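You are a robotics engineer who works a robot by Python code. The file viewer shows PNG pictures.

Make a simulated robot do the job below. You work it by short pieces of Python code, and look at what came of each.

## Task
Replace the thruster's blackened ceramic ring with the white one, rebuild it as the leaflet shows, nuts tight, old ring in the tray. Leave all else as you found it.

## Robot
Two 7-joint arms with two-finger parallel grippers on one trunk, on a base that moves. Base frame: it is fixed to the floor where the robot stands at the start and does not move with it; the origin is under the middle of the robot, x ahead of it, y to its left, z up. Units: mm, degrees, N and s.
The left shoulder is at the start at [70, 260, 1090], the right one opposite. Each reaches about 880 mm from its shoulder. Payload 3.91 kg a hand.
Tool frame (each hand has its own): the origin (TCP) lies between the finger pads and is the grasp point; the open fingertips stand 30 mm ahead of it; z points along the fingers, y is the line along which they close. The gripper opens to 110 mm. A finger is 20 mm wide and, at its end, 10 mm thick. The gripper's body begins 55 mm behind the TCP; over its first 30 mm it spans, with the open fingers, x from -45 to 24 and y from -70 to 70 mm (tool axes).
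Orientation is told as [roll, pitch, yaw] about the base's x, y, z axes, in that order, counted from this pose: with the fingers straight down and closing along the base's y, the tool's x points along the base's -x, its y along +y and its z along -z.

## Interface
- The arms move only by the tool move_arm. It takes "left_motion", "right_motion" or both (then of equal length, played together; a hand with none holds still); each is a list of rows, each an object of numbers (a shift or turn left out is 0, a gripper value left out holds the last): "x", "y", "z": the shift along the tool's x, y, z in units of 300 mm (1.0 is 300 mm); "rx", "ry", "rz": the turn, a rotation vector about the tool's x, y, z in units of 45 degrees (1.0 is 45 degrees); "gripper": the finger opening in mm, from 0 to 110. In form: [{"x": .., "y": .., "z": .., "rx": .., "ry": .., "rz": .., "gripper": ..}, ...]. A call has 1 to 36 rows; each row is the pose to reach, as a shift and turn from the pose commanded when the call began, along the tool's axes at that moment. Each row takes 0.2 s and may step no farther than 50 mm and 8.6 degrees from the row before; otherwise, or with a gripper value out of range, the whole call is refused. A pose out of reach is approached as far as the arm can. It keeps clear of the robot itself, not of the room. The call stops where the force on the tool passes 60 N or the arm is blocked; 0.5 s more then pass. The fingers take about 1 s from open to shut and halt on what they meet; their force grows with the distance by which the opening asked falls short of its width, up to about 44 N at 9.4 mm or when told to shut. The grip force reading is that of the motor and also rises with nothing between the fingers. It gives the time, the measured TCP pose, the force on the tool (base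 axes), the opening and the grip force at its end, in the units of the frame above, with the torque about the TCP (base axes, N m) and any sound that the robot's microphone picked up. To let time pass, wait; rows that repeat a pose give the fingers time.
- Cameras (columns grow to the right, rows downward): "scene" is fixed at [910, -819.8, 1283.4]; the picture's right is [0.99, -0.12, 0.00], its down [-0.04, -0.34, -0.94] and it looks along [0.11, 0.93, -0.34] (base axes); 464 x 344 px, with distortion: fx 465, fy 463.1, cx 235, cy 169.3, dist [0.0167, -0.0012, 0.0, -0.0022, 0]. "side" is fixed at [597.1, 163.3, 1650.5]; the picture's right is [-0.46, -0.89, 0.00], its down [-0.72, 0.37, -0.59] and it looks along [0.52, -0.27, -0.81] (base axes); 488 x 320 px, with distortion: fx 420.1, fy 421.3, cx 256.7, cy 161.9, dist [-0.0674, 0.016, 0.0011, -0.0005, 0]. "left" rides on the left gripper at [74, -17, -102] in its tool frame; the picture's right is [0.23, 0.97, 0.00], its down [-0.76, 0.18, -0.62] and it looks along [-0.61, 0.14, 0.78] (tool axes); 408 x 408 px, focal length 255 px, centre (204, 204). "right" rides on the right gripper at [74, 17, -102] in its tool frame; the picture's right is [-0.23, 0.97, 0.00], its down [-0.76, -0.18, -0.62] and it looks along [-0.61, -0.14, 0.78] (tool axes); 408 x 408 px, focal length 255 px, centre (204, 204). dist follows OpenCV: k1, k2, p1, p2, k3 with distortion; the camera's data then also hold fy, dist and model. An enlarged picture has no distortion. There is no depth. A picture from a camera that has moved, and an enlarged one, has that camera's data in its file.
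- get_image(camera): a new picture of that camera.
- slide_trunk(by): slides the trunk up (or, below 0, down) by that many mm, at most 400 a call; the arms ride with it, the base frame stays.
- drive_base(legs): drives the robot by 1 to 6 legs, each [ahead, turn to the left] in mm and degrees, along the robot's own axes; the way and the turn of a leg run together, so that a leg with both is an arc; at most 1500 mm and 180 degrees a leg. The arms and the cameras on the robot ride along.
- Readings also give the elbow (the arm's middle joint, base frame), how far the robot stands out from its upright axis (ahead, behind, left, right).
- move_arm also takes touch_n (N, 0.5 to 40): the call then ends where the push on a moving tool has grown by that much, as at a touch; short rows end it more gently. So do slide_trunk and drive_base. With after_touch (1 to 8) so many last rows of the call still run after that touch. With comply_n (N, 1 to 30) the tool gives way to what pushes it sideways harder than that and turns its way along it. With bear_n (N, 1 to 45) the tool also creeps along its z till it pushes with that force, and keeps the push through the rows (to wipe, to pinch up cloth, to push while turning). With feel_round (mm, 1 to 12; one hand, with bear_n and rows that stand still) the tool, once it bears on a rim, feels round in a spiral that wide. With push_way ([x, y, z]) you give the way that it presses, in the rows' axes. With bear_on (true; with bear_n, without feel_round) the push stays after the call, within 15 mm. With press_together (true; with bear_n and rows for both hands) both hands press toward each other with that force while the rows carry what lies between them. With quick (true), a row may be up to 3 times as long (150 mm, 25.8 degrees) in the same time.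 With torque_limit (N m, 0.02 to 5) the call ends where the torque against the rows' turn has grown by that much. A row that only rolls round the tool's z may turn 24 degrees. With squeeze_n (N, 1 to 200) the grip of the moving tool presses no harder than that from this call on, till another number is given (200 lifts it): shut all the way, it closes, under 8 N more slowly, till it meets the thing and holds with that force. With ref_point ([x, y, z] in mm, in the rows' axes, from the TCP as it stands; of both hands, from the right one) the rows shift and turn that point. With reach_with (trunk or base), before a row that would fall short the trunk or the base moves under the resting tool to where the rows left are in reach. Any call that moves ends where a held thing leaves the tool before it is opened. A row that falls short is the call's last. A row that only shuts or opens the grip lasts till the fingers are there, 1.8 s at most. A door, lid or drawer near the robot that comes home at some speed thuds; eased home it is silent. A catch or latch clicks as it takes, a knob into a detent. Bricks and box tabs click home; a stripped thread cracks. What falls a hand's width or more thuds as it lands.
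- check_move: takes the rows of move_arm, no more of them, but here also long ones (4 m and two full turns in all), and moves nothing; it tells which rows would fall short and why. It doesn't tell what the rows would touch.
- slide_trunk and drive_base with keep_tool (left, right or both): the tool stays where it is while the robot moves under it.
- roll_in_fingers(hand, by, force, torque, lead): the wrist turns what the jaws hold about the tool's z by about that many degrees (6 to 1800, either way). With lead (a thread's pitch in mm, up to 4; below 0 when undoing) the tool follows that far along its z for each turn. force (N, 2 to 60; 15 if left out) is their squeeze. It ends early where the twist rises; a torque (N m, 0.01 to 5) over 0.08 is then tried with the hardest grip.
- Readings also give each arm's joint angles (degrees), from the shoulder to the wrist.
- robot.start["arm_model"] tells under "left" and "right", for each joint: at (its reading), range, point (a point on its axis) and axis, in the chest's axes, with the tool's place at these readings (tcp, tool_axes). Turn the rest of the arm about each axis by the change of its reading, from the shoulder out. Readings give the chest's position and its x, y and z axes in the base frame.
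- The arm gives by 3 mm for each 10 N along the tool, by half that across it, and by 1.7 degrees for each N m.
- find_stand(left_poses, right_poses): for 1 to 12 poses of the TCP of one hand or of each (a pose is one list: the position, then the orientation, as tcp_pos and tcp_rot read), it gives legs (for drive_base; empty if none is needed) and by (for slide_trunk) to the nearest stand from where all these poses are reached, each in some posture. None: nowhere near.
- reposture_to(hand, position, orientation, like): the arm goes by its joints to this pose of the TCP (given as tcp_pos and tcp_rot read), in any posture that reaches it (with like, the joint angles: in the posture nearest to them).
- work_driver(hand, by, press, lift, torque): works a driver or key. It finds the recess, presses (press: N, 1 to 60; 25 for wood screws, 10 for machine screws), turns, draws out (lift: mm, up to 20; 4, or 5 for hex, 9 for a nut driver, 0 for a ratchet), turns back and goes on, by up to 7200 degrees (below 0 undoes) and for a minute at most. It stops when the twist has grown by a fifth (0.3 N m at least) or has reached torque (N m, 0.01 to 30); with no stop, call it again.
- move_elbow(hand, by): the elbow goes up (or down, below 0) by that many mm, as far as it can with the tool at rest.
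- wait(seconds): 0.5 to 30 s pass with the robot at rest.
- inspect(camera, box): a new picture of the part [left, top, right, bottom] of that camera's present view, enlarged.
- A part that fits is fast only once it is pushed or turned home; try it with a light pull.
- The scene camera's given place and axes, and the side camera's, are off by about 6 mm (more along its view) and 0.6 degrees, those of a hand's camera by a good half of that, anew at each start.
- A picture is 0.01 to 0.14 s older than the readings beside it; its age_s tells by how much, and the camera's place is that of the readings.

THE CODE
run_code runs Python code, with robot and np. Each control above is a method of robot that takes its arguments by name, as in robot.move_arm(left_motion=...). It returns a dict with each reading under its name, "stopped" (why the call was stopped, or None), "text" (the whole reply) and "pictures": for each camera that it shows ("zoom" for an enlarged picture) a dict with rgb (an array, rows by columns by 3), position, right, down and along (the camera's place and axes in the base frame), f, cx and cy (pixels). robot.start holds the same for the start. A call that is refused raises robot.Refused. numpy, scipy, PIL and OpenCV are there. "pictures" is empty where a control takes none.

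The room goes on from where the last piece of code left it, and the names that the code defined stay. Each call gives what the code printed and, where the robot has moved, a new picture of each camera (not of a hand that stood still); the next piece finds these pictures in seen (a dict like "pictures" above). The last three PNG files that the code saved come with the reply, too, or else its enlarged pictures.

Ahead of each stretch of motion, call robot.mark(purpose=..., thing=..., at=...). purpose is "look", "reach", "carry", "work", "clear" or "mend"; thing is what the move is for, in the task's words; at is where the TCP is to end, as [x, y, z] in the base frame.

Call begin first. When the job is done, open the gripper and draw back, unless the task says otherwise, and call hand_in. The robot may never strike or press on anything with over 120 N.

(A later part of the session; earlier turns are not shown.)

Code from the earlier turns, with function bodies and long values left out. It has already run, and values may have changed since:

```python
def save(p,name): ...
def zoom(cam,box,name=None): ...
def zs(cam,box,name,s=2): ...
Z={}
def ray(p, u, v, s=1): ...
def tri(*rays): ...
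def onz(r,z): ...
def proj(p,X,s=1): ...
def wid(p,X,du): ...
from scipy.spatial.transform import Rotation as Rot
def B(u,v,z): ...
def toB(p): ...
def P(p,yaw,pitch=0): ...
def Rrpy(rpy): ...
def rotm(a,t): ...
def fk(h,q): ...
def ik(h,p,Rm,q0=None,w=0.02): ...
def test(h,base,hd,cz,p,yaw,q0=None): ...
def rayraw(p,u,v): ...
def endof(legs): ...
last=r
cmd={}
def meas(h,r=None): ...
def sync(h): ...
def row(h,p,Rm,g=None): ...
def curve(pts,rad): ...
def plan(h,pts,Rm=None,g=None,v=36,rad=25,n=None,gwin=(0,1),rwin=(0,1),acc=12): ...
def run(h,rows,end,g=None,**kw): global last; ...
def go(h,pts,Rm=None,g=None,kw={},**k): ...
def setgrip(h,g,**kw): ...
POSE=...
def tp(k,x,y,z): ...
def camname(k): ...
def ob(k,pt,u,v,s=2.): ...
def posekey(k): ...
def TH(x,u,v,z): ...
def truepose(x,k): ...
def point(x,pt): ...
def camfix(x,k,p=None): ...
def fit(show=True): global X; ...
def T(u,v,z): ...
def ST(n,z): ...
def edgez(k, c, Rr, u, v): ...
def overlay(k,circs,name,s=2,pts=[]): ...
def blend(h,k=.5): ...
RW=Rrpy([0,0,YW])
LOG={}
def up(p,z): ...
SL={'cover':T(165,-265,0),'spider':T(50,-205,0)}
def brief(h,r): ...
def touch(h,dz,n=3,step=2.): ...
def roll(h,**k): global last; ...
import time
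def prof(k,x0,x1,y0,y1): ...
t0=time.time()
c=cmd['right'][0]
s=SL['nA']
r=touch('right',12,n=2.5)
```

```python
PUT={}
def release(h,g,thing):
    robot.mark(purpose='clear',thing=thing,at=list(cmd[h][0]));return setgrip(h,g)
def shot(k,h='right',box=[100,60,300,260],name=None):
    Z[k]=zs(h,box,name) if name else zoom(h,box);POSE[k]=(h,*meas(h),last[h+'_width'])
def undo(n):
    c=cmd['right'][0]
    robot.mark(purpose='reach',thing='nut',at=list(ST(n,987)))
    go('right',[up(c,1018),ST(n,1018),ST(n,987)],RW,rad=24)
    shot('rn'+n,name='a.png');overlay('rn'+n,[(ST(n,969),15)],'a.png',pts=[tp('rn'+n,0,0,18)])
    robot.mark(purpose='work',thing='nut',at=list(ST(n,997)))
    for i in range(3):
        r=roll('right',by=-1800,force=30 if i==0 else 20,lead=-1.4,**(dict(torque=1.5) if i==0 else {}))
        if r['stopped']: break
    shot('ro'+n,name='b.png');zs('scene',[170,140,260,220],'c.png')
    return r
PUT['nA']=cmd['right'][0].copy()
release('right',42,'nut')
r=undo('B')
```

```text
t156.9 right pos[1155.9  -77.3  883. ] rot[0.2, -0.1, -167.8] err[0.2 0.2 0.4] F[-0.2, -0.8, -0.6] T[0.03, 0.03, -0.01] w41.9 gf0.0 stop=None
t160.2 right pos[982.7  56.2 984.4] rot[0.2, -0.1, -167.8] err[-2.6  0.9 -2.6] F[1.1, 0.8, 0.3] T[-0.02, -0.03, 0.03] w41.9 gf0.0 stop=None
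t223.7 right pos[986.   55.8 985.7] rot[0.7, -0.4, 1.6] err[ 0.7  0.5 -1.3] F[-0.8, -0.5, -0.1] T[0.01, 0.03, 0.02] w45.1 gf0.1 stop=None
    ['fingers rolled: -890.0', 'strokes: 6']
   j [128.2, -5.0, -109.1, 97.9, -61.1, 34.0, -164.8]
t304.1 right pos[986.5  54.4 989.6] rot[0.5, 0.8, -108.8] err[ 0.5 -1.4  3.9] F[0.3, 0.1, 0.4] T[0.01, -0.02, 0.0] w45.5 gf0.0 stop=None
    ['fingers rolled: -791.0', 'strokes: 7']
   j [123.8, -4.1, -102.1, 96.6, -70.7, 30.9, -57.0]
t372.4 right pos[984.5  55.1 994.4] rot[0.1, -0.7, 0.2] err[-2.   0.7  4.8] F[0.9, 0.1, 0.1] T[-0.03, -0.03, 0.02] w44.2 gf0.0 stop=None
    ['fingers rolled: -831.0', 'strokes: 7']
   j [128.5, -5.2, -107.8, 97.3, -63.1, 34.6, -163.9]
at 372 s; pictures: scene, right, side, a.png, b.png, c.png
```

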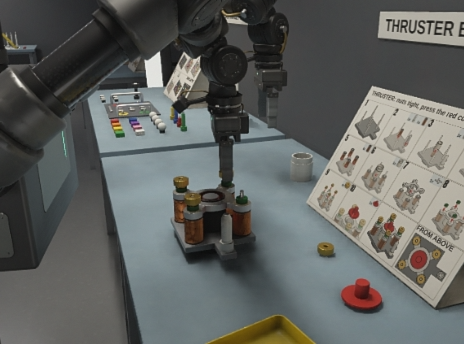

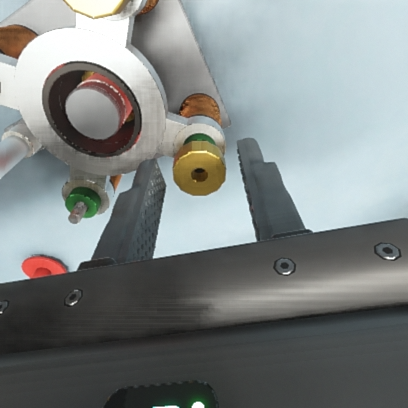

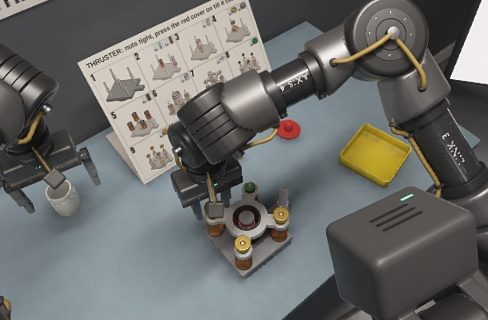

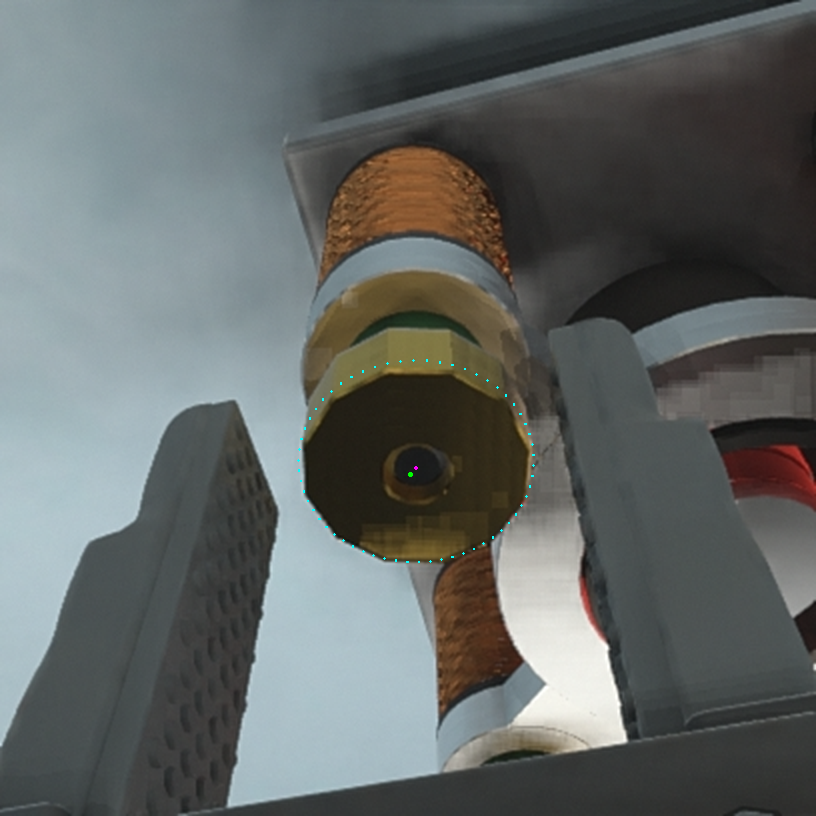

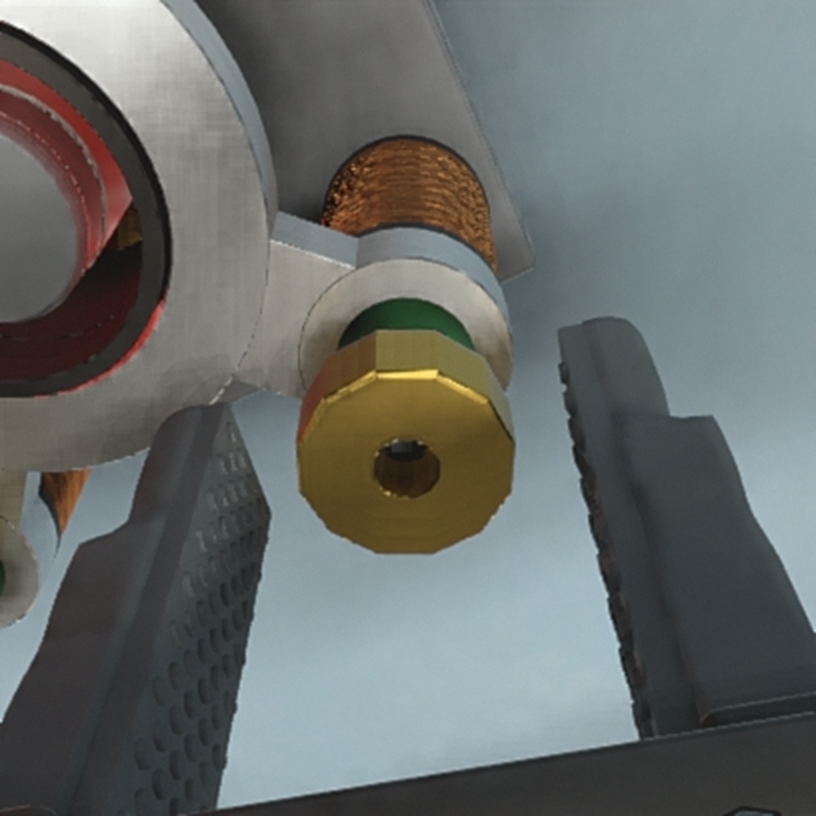

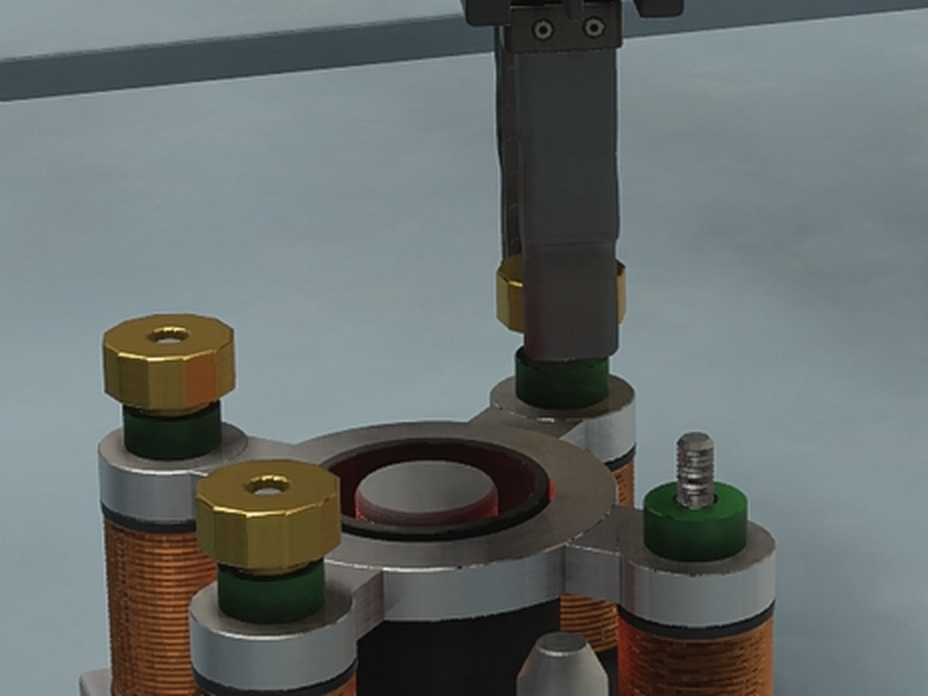

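```python
robot.mark(purpose='work',thing='nut',at=list(ST('B',1006)))
r=setgrip('right',0,squeeze_n=20)
c,Rc=cmd['right']
rows=[row('right',c+[0,0,dz],Rc) for dz in np.arange(1,7)*2.]
r=run('right',rows,(c+[0,0,12],Rc),touch_n=7)
shot('roB2',name='b.png');zs('scene',[170,140,260,220],'c.png')
```

```text
t373.8 right pos[985.4  54.2 994.8] rot[0.1, -0.6, 0.2] err[ 0.9 -0.9  0.4] F[0.1, -0.2, 0.4] T[-0.02, 0.02, -0.03] w29.4 gf16.5 stop=None
t375.0 right pos[985.6  53.8 994.8] rot[0.1, -0.6, 0.2] err[0. 0. 0.] F[-0.1, 0.2, 1.0] T[0.0, -0.01, -0.01] w29.4 gf17.0 stop=stopped in row 3 (right hand): the force on the tool changed by as much as was asked; the commanded pose now lies on the row's line, as far along as the tool got
    ["stopped in row 3 (right hand): the force on the tool changed by as much as was asked; the commanded pose now lies on the row's line, as far along as the tool got"]
at 375 s; pictures: scene, right, side, b.png, c.png
```

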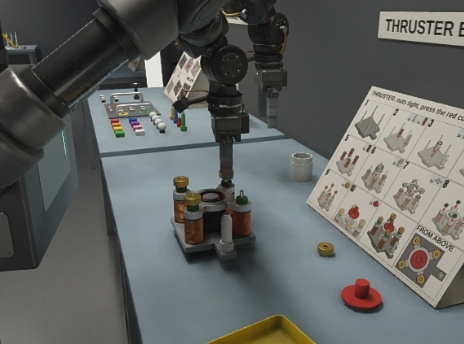

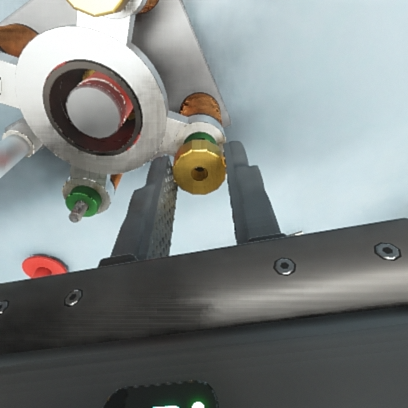

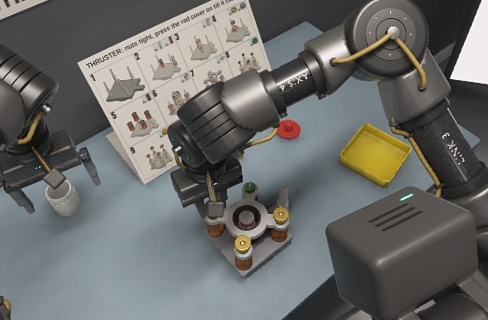

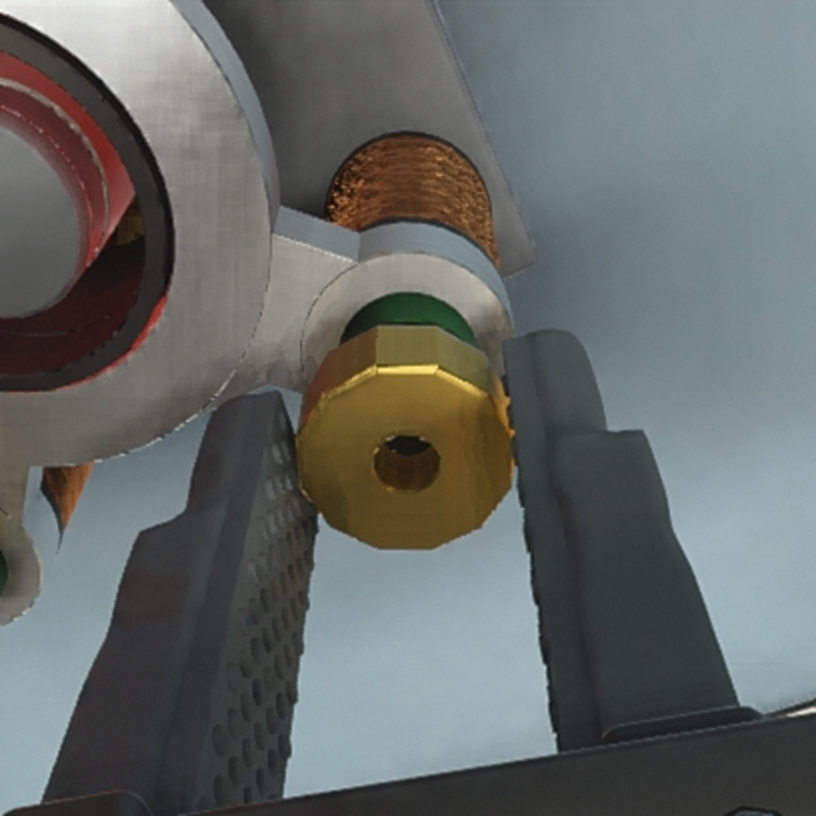

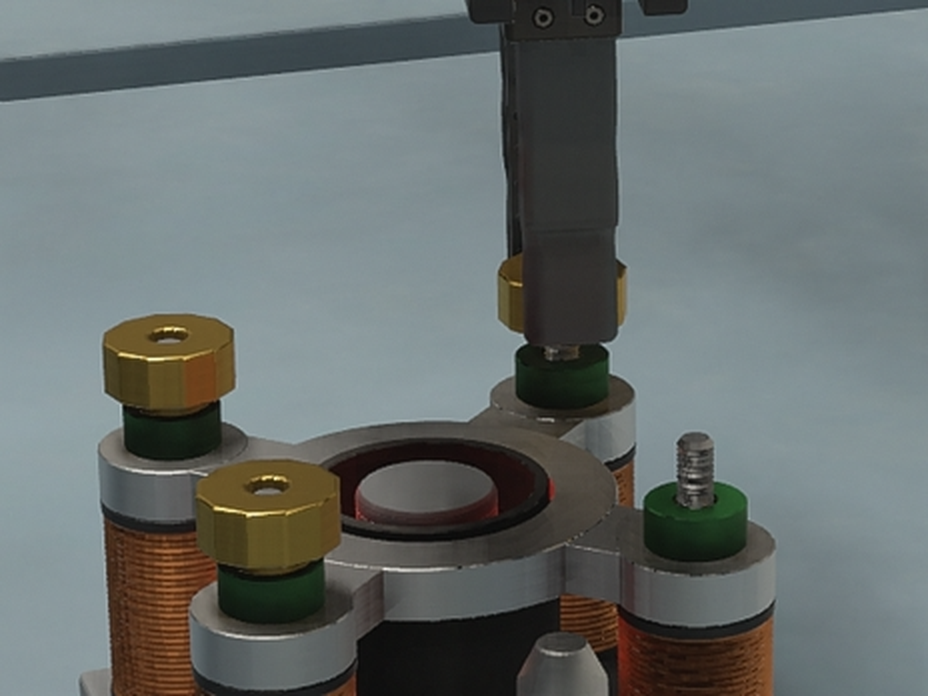

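```python
robot.mark(purpose='work',thing='nut',at=list(ST('B',999)))
r=roll('right',by=-720,force=30,lead=-1.3)
shot('roB3',name='b.png');zs('scene',[170,140,260,220],'c.png')
```

```text
t439.5 right pos[ 984.7   53.9 1003.2] rot[0.4, -0.5, -9.6] err[-0.9  0.1  8.4] F[-0.8, 0.6, -0.2] T[-0.03, 0.06, 0.01] w28.7 gf25.5 stop=it has come off its thread and is still held
    ['fingers rolled: -711.0', 'strokes: 7', 'stopped: it has come off its thread and is still held']
   j [130.1, -5.1, -108.4, 97.0, -62.2, 36.3, -154.2]
at 440 s; pictures: scene, right, side, b.png, c.png
```

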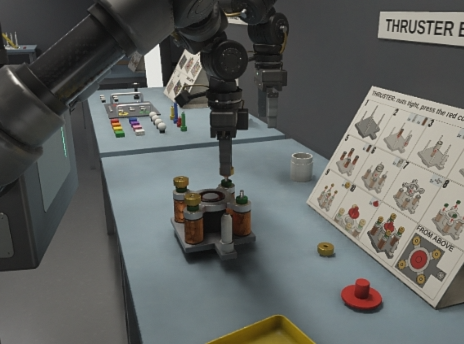

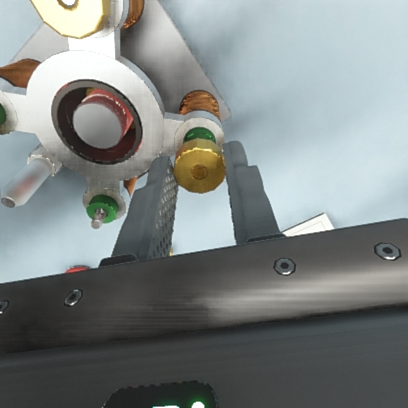

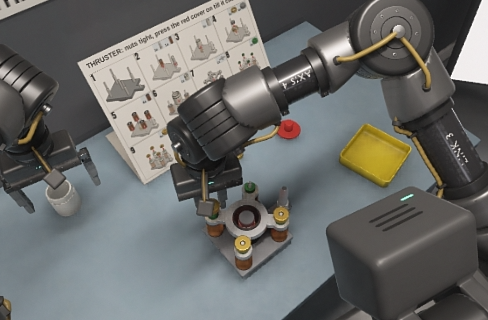

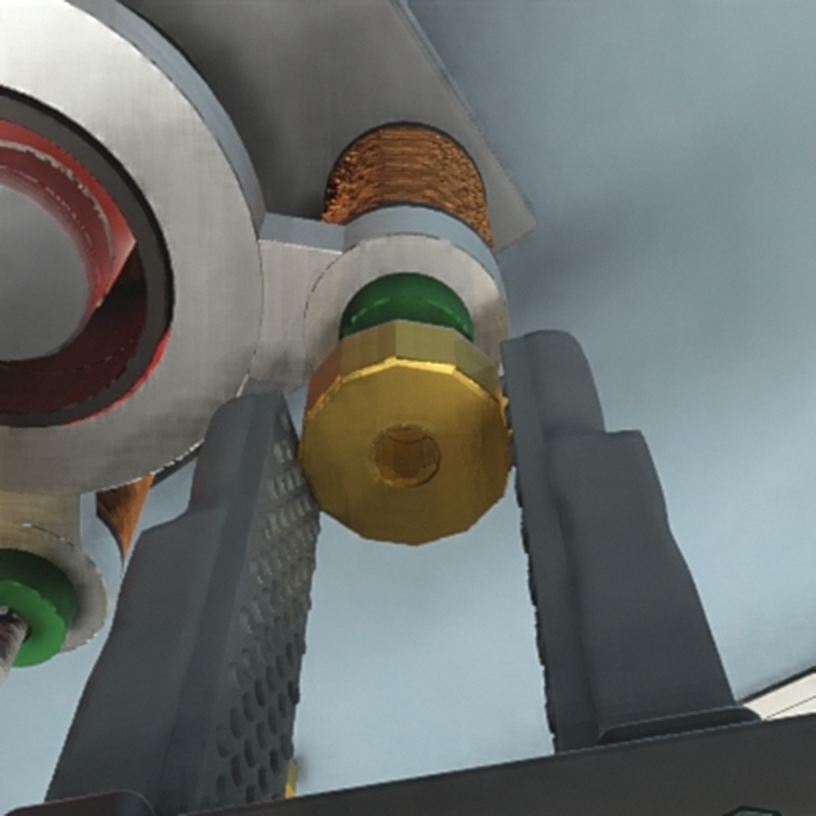

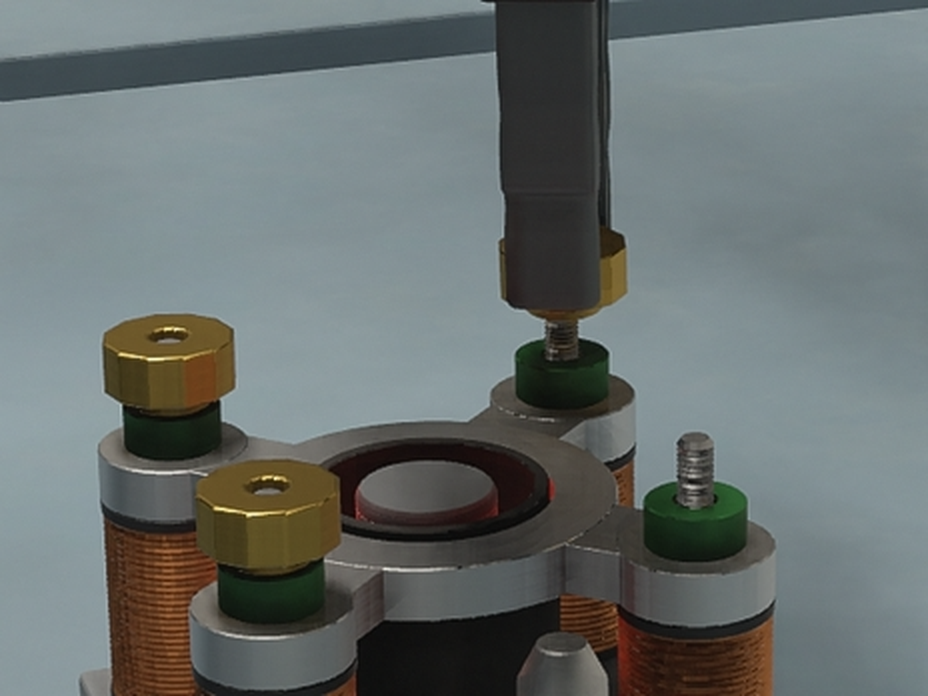

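```python
def park(key,thing,zapp,g,zt=1024,n=2.5):
    c=cmd['right'][0];s=SL[key]
    robot.mark(purpose='carry',thing=thing,at=list(up(s,zapp-5)))
    go('right',[up(c,zt),up(s,zt),up(s,zapp)],RW,rad=18,rwin=(0.04,0.9),acc=8)
    r=touch('right',12,n=n)
    PUT[key]=cmd['right'][0].copy();shot('rp'+key)
    assert r['stopped']
    release('right',g,thing)
park('nB','nut',893,42,zt=1030)
n='C';c=cmd['right'][0]
robot.mark(purpose='reach',thing='nut',at=list(ST(n,986)))
go('right',[up(c,1018),ST(n,1018),ST(n,986)],RW,rad=24,kw=dict(squeeze_n=200))
shot('rn'+n,name='a.png');overlay('rn'+n,[(ST(n,969),15)],'a.png',pts=[tp('rn'+n,0,0,17)])
robot.mark(purpose='work',thing='nut',at=list(ST(n,997)))
r=roll('right',by=-1800,force=40,lead=-1.4,torque=1.5)
shot('ro'+n,name='b.png');zs('scene',[170,140,260,220],'c.png')
```

```text
t445.3 right pos[1131.3   35.2  893.4] rot[0.0, 0.1, -167.9] err[-0.5  1.2  0.4] F[-0.1, 0.8, 0.6] T[0.03, 0.0, 0.03] w28.8 gf22.2 stop=None
t446.6 right pos[1131.    35.   889.2] rot[0.0, 0.1, -167.9] err[0. 0. 0.] F[-0.3, -0.3, 0.0] T[0.0, 0.0, 0.05] w28.8 gf22.1 stop=stopped in row 4 (right hand): the force on the tool changed by as much as was asked; the commanded pose now lies on the row's line, as far along as the tool got
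    ["stopped in row 4 (right hand): the force on the tool changed by as much as was asked; the commanded pose now lies on the row's line, as far along as the tool got"]
t447.4 right pos[1131.2   35.1  889. ] rot[0.0, 0.1, -167.9] err[-0.6  1.1 -0.2] F[1.2, 0.1, 0.1] T[0.0, 0.0, 0.04] w42.1 gf0.0 stop=None
t450.7 right pos[893.5  35.  983.5] rot[0.0, 0.1, -167.9] err[-1.7 -0.9 -2.5] F[0.2, -0.2, 0.0] T[0.0, 0.02, 0.02] w42.1 gf0.0 stop=None
t511.6 right pos[895.1  34.6 989. ] rot[0.0, 0.3, 11.6] err[-0.1 -1.3  3. ] F[0.1, 0.0, -0.5] T[0.01, 0.0, 0.0] w44.9 gf0.0 stop=None
    ['fingers rolled: -900.0', 'strokes: 6']
   j [120.8, -1.6, -88.8, 115.6, -75.7, 27.9, -159.1]
at 512 s; pictures: scene, right, side, a.png, b.png, c.png
```

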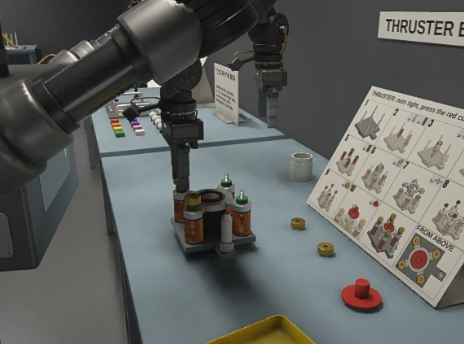

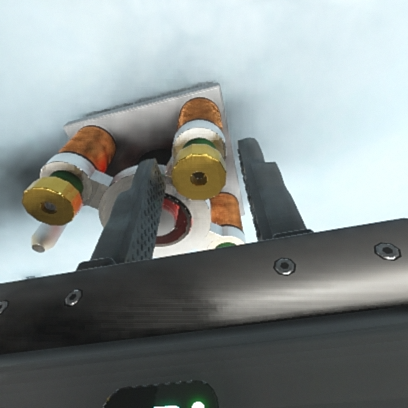

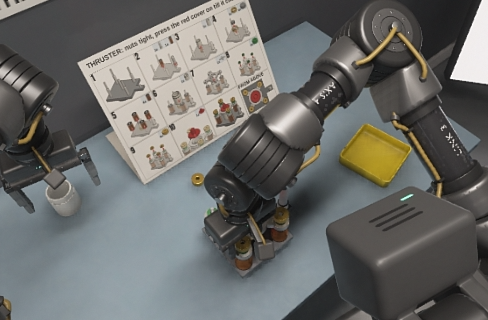

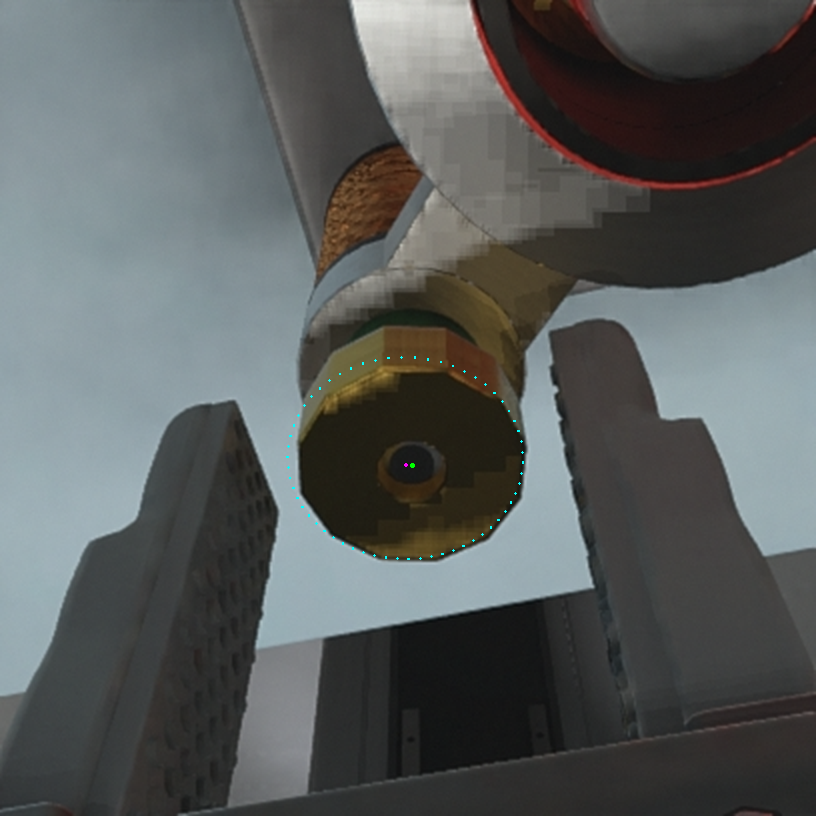

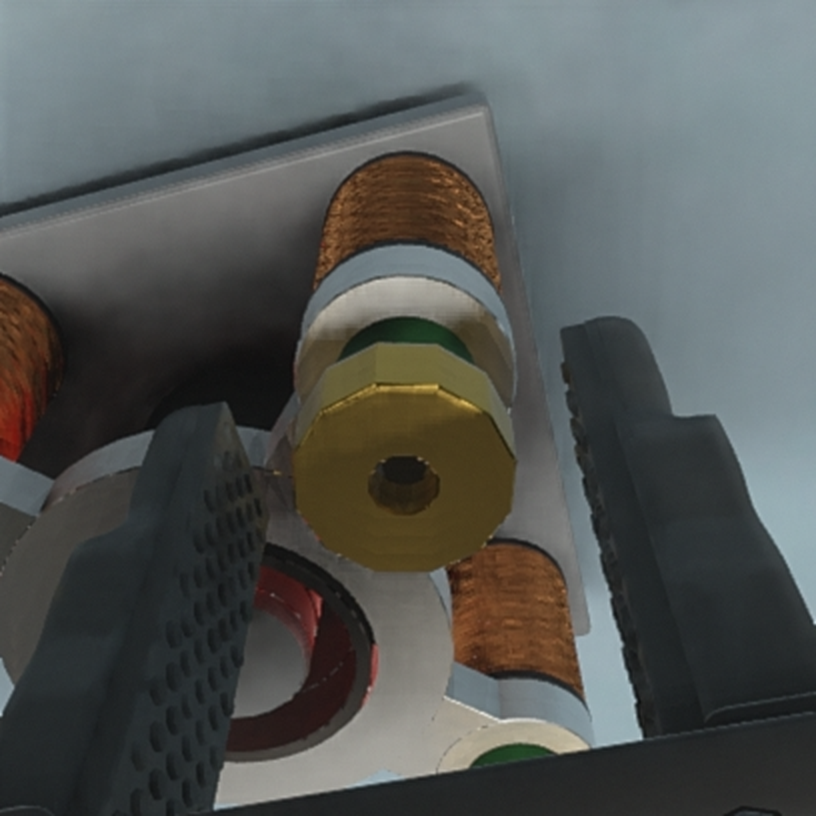

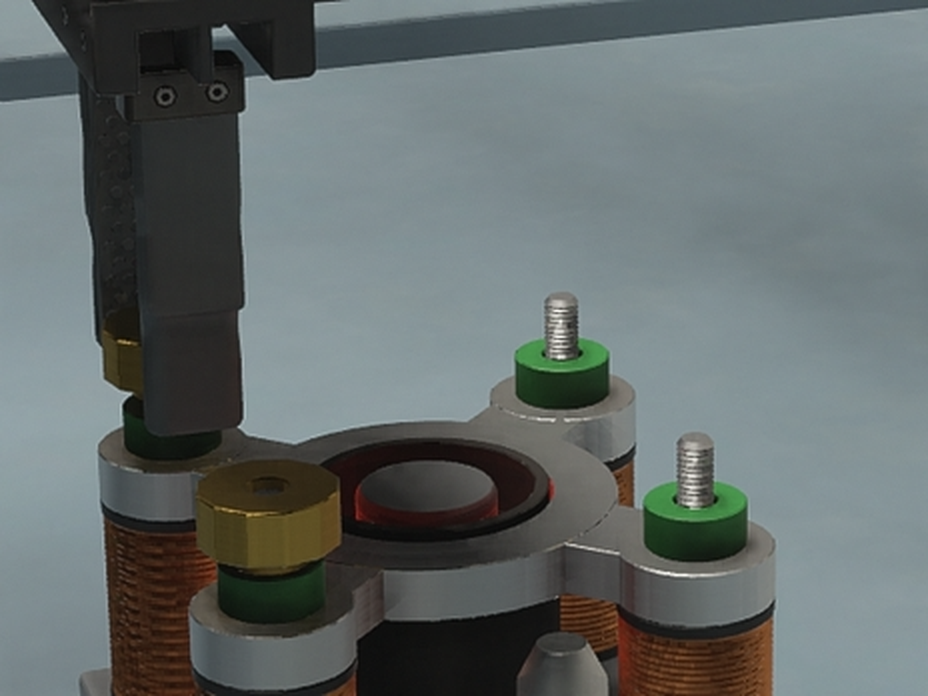

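```python
r=roll('right',by=-1800,force=40,lead=-1.5)
shot('roC2',name='b.png');zs('scene',[170,140,260,220],'c.png')
```

```text
t581.0 right pos[895.9  34.4 990.8] rot[-0.4, -0.4, 1.3] err[ 0.8 -0.2  1.8] F[-0.5, 0.6, 0.0] T[0.01, -0.03, 0.01] w44.9 gf0.1 stop=None
    ['fingers rolled: -890.0', 'strokes: 6']
   j [125.3, -1.7, -93.1, 116.0, -69.9, 29.3, -148.1]
at 581 s; pictures: scene, right, side, b.png, c.png
```

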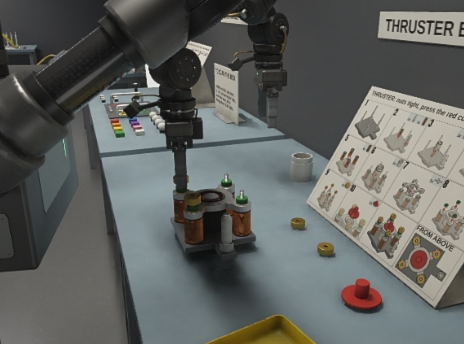

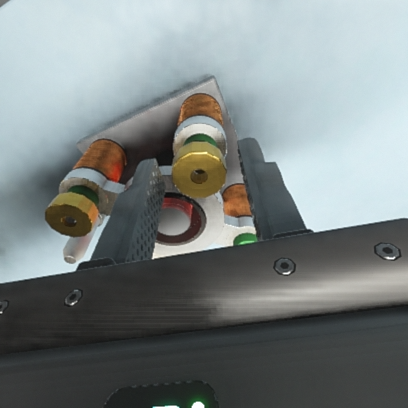

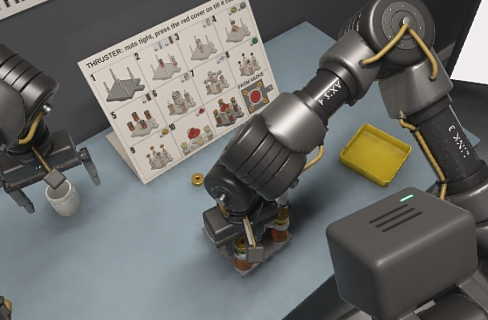

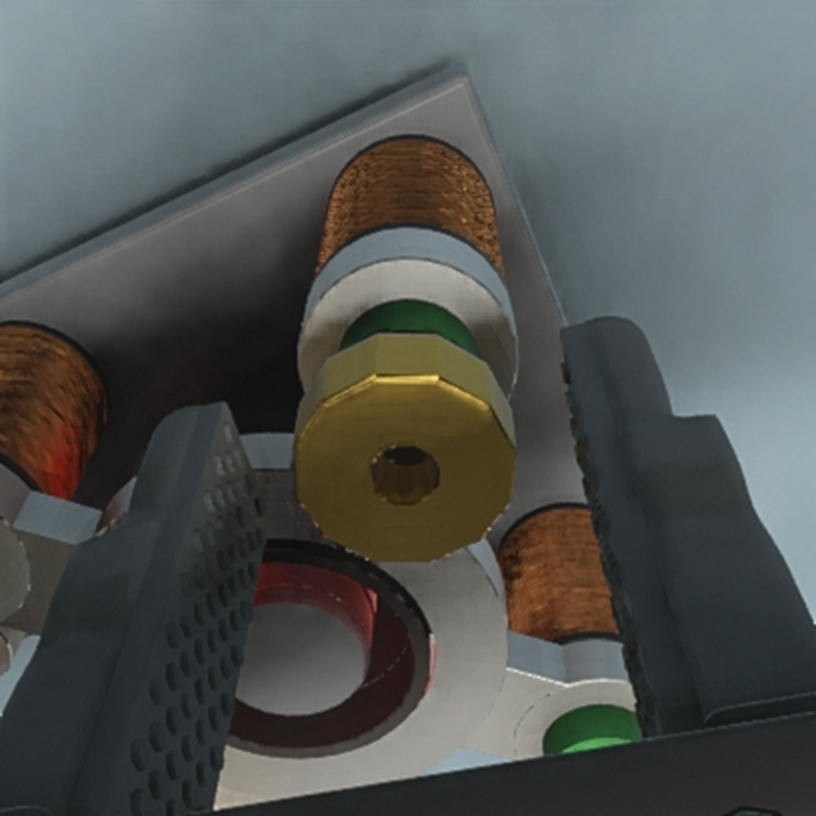

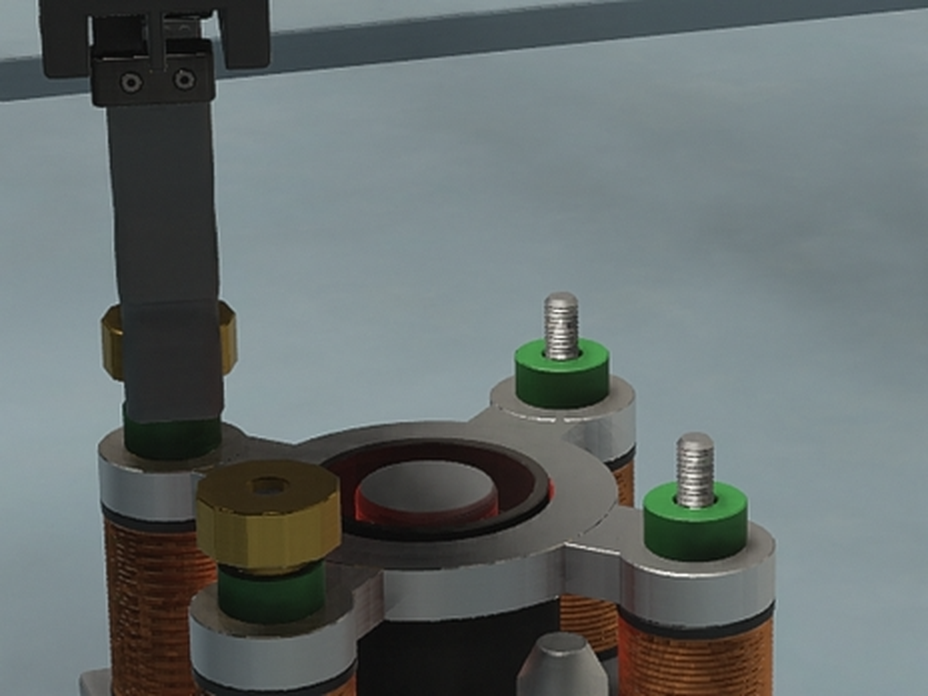

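```python
def twistlift(deg,tn=12,lift=14):
    c,Rc=cmd['right'];k=max(3,int(np.ceil(abs(deg)/8)))
    Rz=lambda a:Rc@Rot.from_euler('z',-a,degrees=True).as_matrix()
    rows=[row('right',c+[0,0,2.2*min(1,(i+1)/2)+0.3*i/k],Rz(deg*(i+1)/k)) for i in range(k)]
    rows+=[row('right',c+[0,0,z],Rz(deg)) for z in np.arange(4,lift+.1,2.5)]
    return run('right',rows,(c+[0,0,lift],Rz(deg)),touch_n=tn)
robot.mark(purpose='work',thing='nut',at=list(ST('C',1005)))
r=setgrip('right',0)
r=twistlift(21)
shot('roC3',name='b.png');zs('scene',[170,140,260,220],'c.png')
```

```text
t582.0 right pos[896.   34.2 990.8] rot[-0.3, -0.4, 1.4] err[ 0.1 -0.2  0. ] F[0.3, 2.1, 1.1] T[0.0, 0.02, 0.03] w28.9 gf43.5 stop=None
t584.0 right pos[ 896.3   34.4 1004.5] rot[-0.7, -0.2, 22.2] err[ 0.4  0.  -0.3] F[1.0, -1.1, -0.7] T[0.03, 0.01, 0.04] w28.9 gf43.5 stop=None
at 584 s; pictures: scene, right, side, b.png, c.png
```

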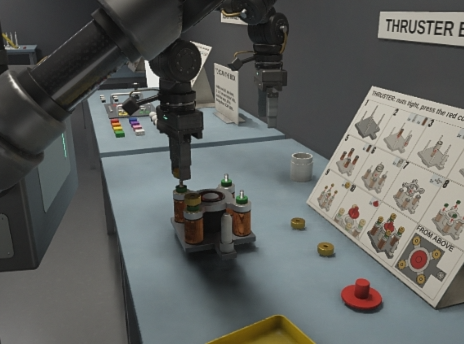

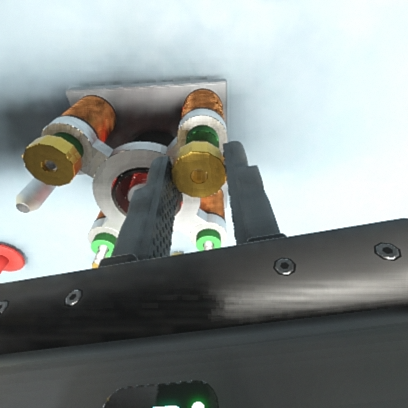

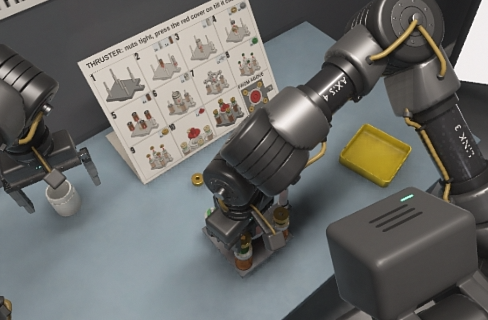

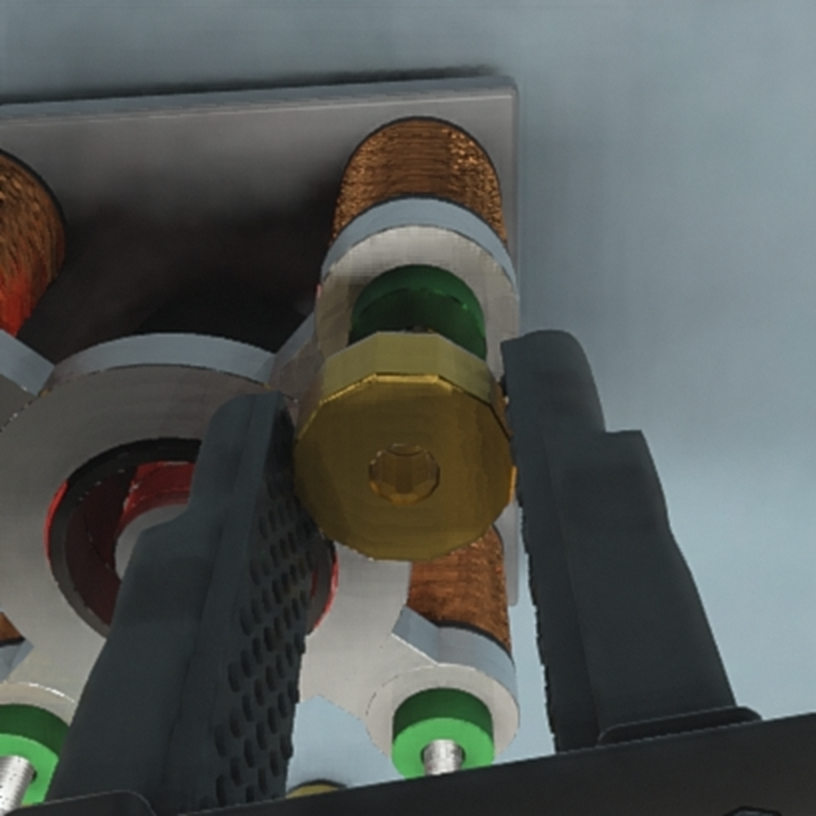

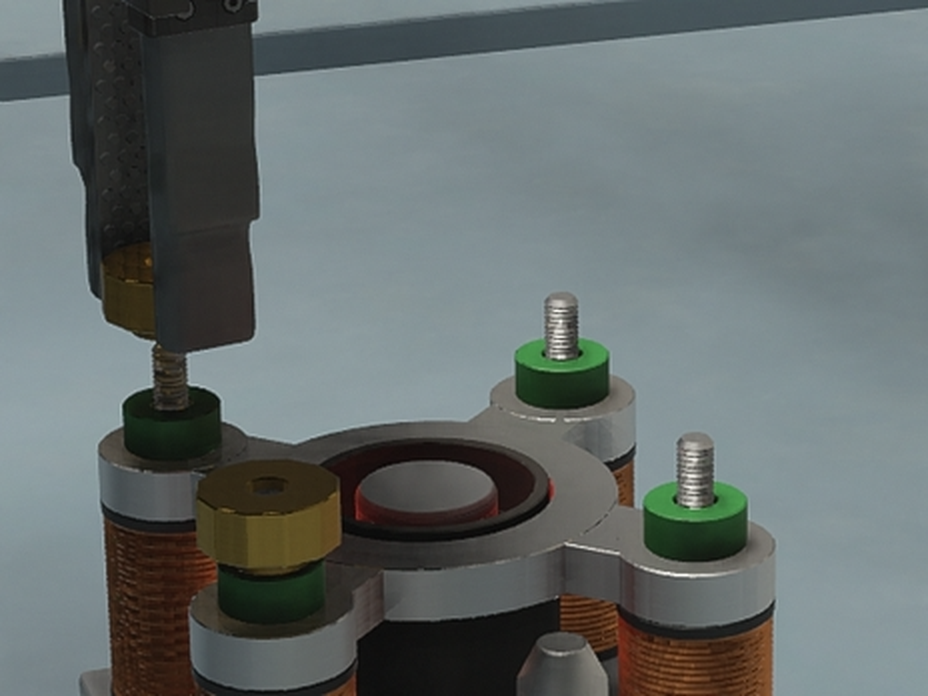

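```python
def park(key,thing,zapp,g,zt=1024,n=2.5,Rm=None):
    c=cmd['right'][0];s=SL[key]
    robot.mark(purpose='carry',thing=thing,at=list(up(s,zapp-5)))
    go('right',[up(c,zt),up(s,zt),up(s,zapp)],RW if Rm is None else Rm,rad=18,rwin=(0.02,0.95),acc=8)
    r=touch('right',12,n=n)
    PUT[key]=cmd['right'][0].copy();shot('rp'+key)
    assert r['stopped']
    release('right',g,thing)
park('nC','nut',889,42,zt=1022,Rm=Rrpy([0,0,-140]))
n='D';c=cmd['right'][0]
robot.mark(purpose='reach',thing='nut',at=list(ST(n,986.5)))
go('right',[up(c,1018),ST(n,1018),ST(n,986.5)],RW,rad=24)
shot('rn'+n,name='a.png');overlay('rn'+n,[(ST(n,969),15)],'a.png',pts=[tp('rn'+n,0,0,17)])
robot.mark(purpose='work',thing='nut',at=list(ST(n,997)))
r=roll('right',by=-1500,force=40,lead=-1.5,torque=1.5)
shot('ro'+n,name='b.png');zs('scene',[170,140,260,220],'c.png')
```

```text
t590.2 right pos[1143.1  -21.1  891.2] rot[0.2, 0.1, -139.8] err[-0.6  0.6  2.2] F[0.6, -0.1, -0.9] T[0.02, 0.02, 0.05] w28.9 gf44.3 stop=None
t591.9 right pos[1144.3  -22.   883.6] rot[0.2, 0.0, -139.8] err[0. 0. 0.] F[-0.2, 0.2, 1.3] T[-0.04, -0.01, -0.01] w28.9 gf44.6 stop=stopped in row 6 (right hand): the force on the tool changed by as much as was asked; the commanded pose now lies on the row's line, as far along as the tool got
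    ["stopped in row 6 (right hand): the force on the tool changed by as much as was asked; the commanded pose now lies on the row's line, as far along as the tool got"]
t592.7 right pos[1143.   -21.   881.8] rot[0.2, 0.0, -139.7] err[-0.7  0.7 -1.4] F[-0.5, 0.8, 0.0] T[-0.02, -0.01, 0.01] w41.8 gf0.0 stop=None
t596.0 right pos[914.2 -53.  985. ] rot[0.1, -0.1, -167.7] err[-0.3  1.2 -1.5] F[-0.4, 0.2, 0.3] T[-0.01, 0.01, 0.02] w41.8 gf0.1 stop=None
t657.3 right pos[915.9 -55.2 987.6] rot[-0.1, 0.1, 1.8] err[ 1.4 -1.   1.1] F[0.7, -0.2, -1.1] T[0.0, -0.02, 0.0] w45.0 gf0.0 stop=None
    ['fingers rolled: -890.0', 'strokes: 6']
   j [115.9, 12.2, -84.4, 125.6, -83.4, 26.9, -154.1]
at 657 s; pictures: scene, right, side, a.png, b.png, c.png
```

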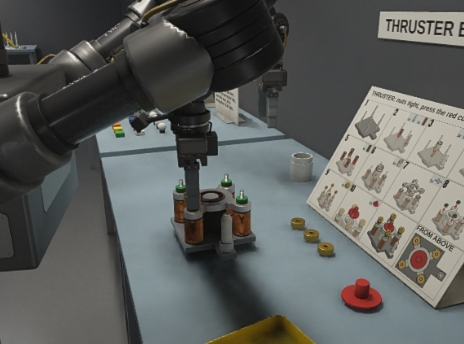

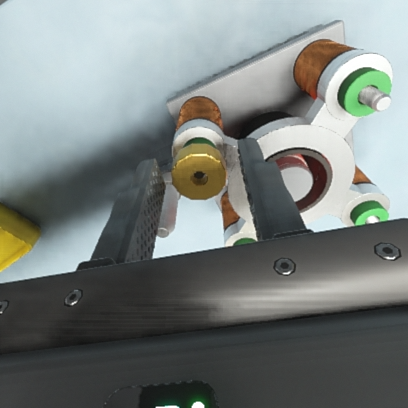

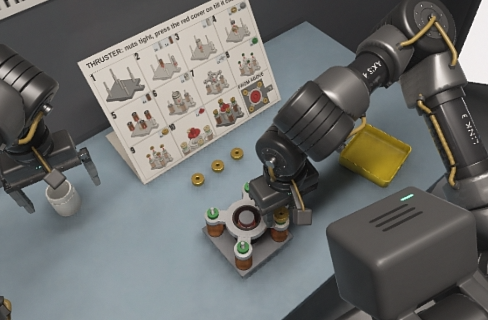

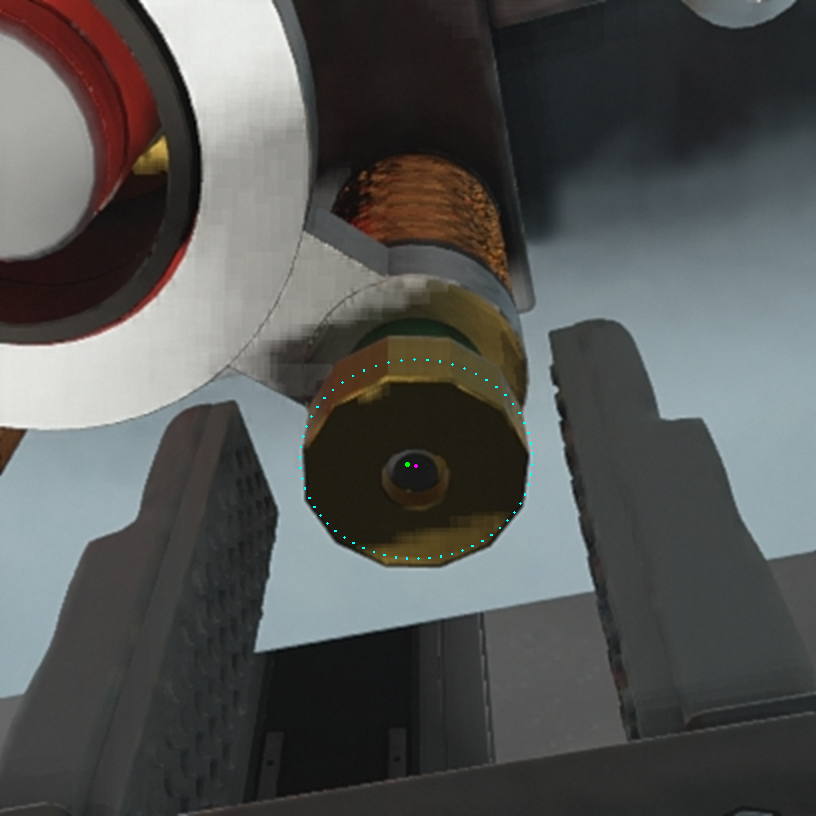

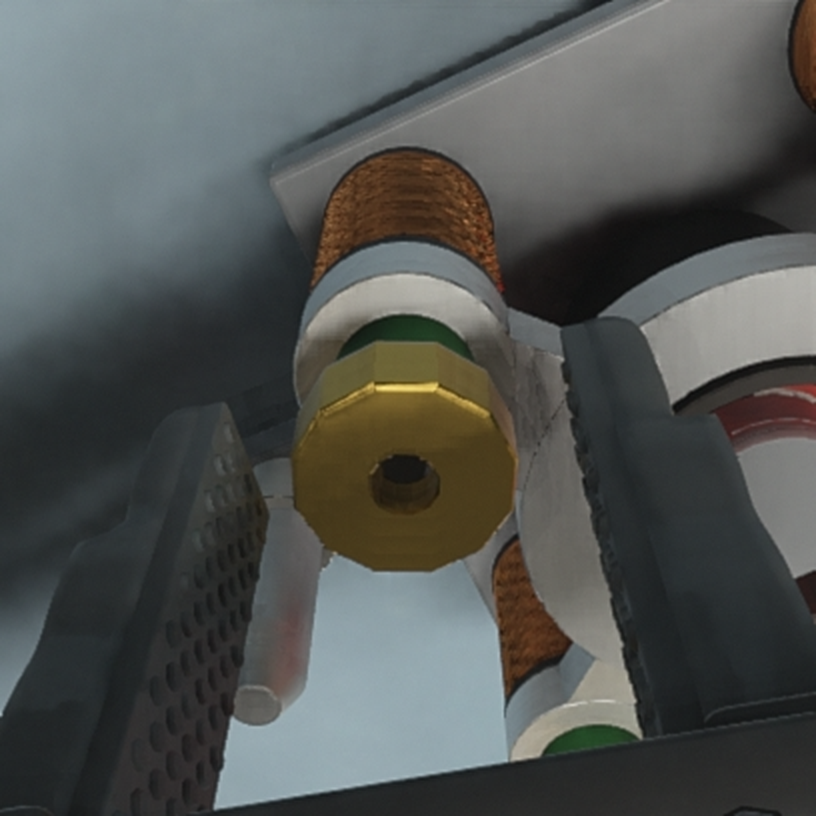

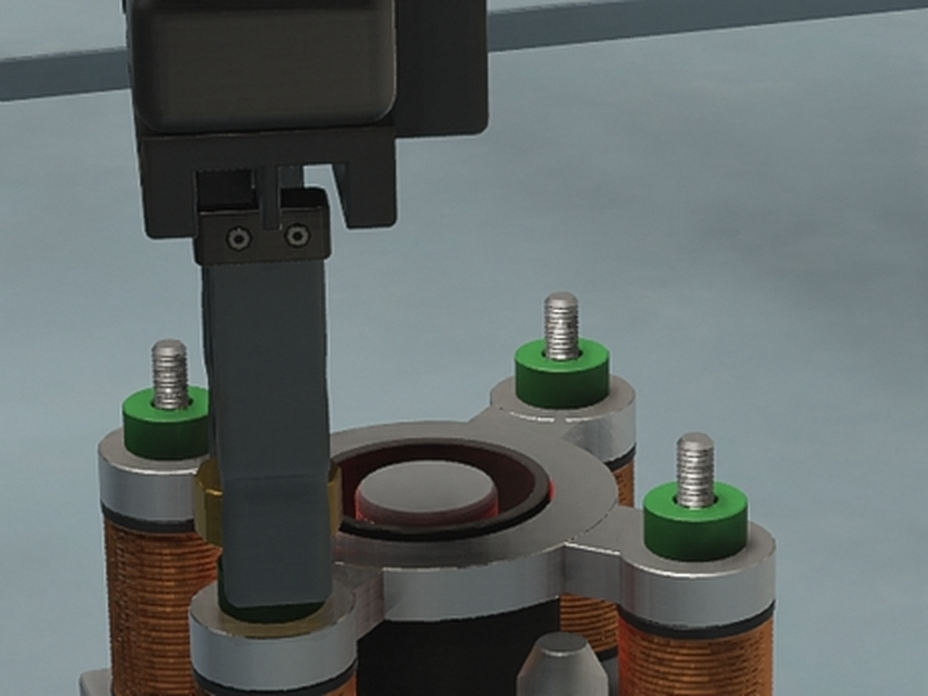

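```python
r=roll('right',by=-600,force=25,lead=-1.5)
shot('roD2',name='b.png');zs('scene',[170,140,260,220],'c.png')
```

```text
t714.5 right pos[915.5 -54.4 990.4] rot[0.1, -0.3, -118.1] err[-0.4  0.8  2.8] F[0.5, 0.2, 0.2] T[-0.05, -0.02, 0.03] w45.1 gf0.1 stop=None
    ['fingers rolled: -600.0', 'strokes: 5']
   j [120.6, 12.3, -90.1, 125.6, -77.0, 27.9, -34.0]
at 715 s; pictures: scene, right, side, b.png, c.png
```

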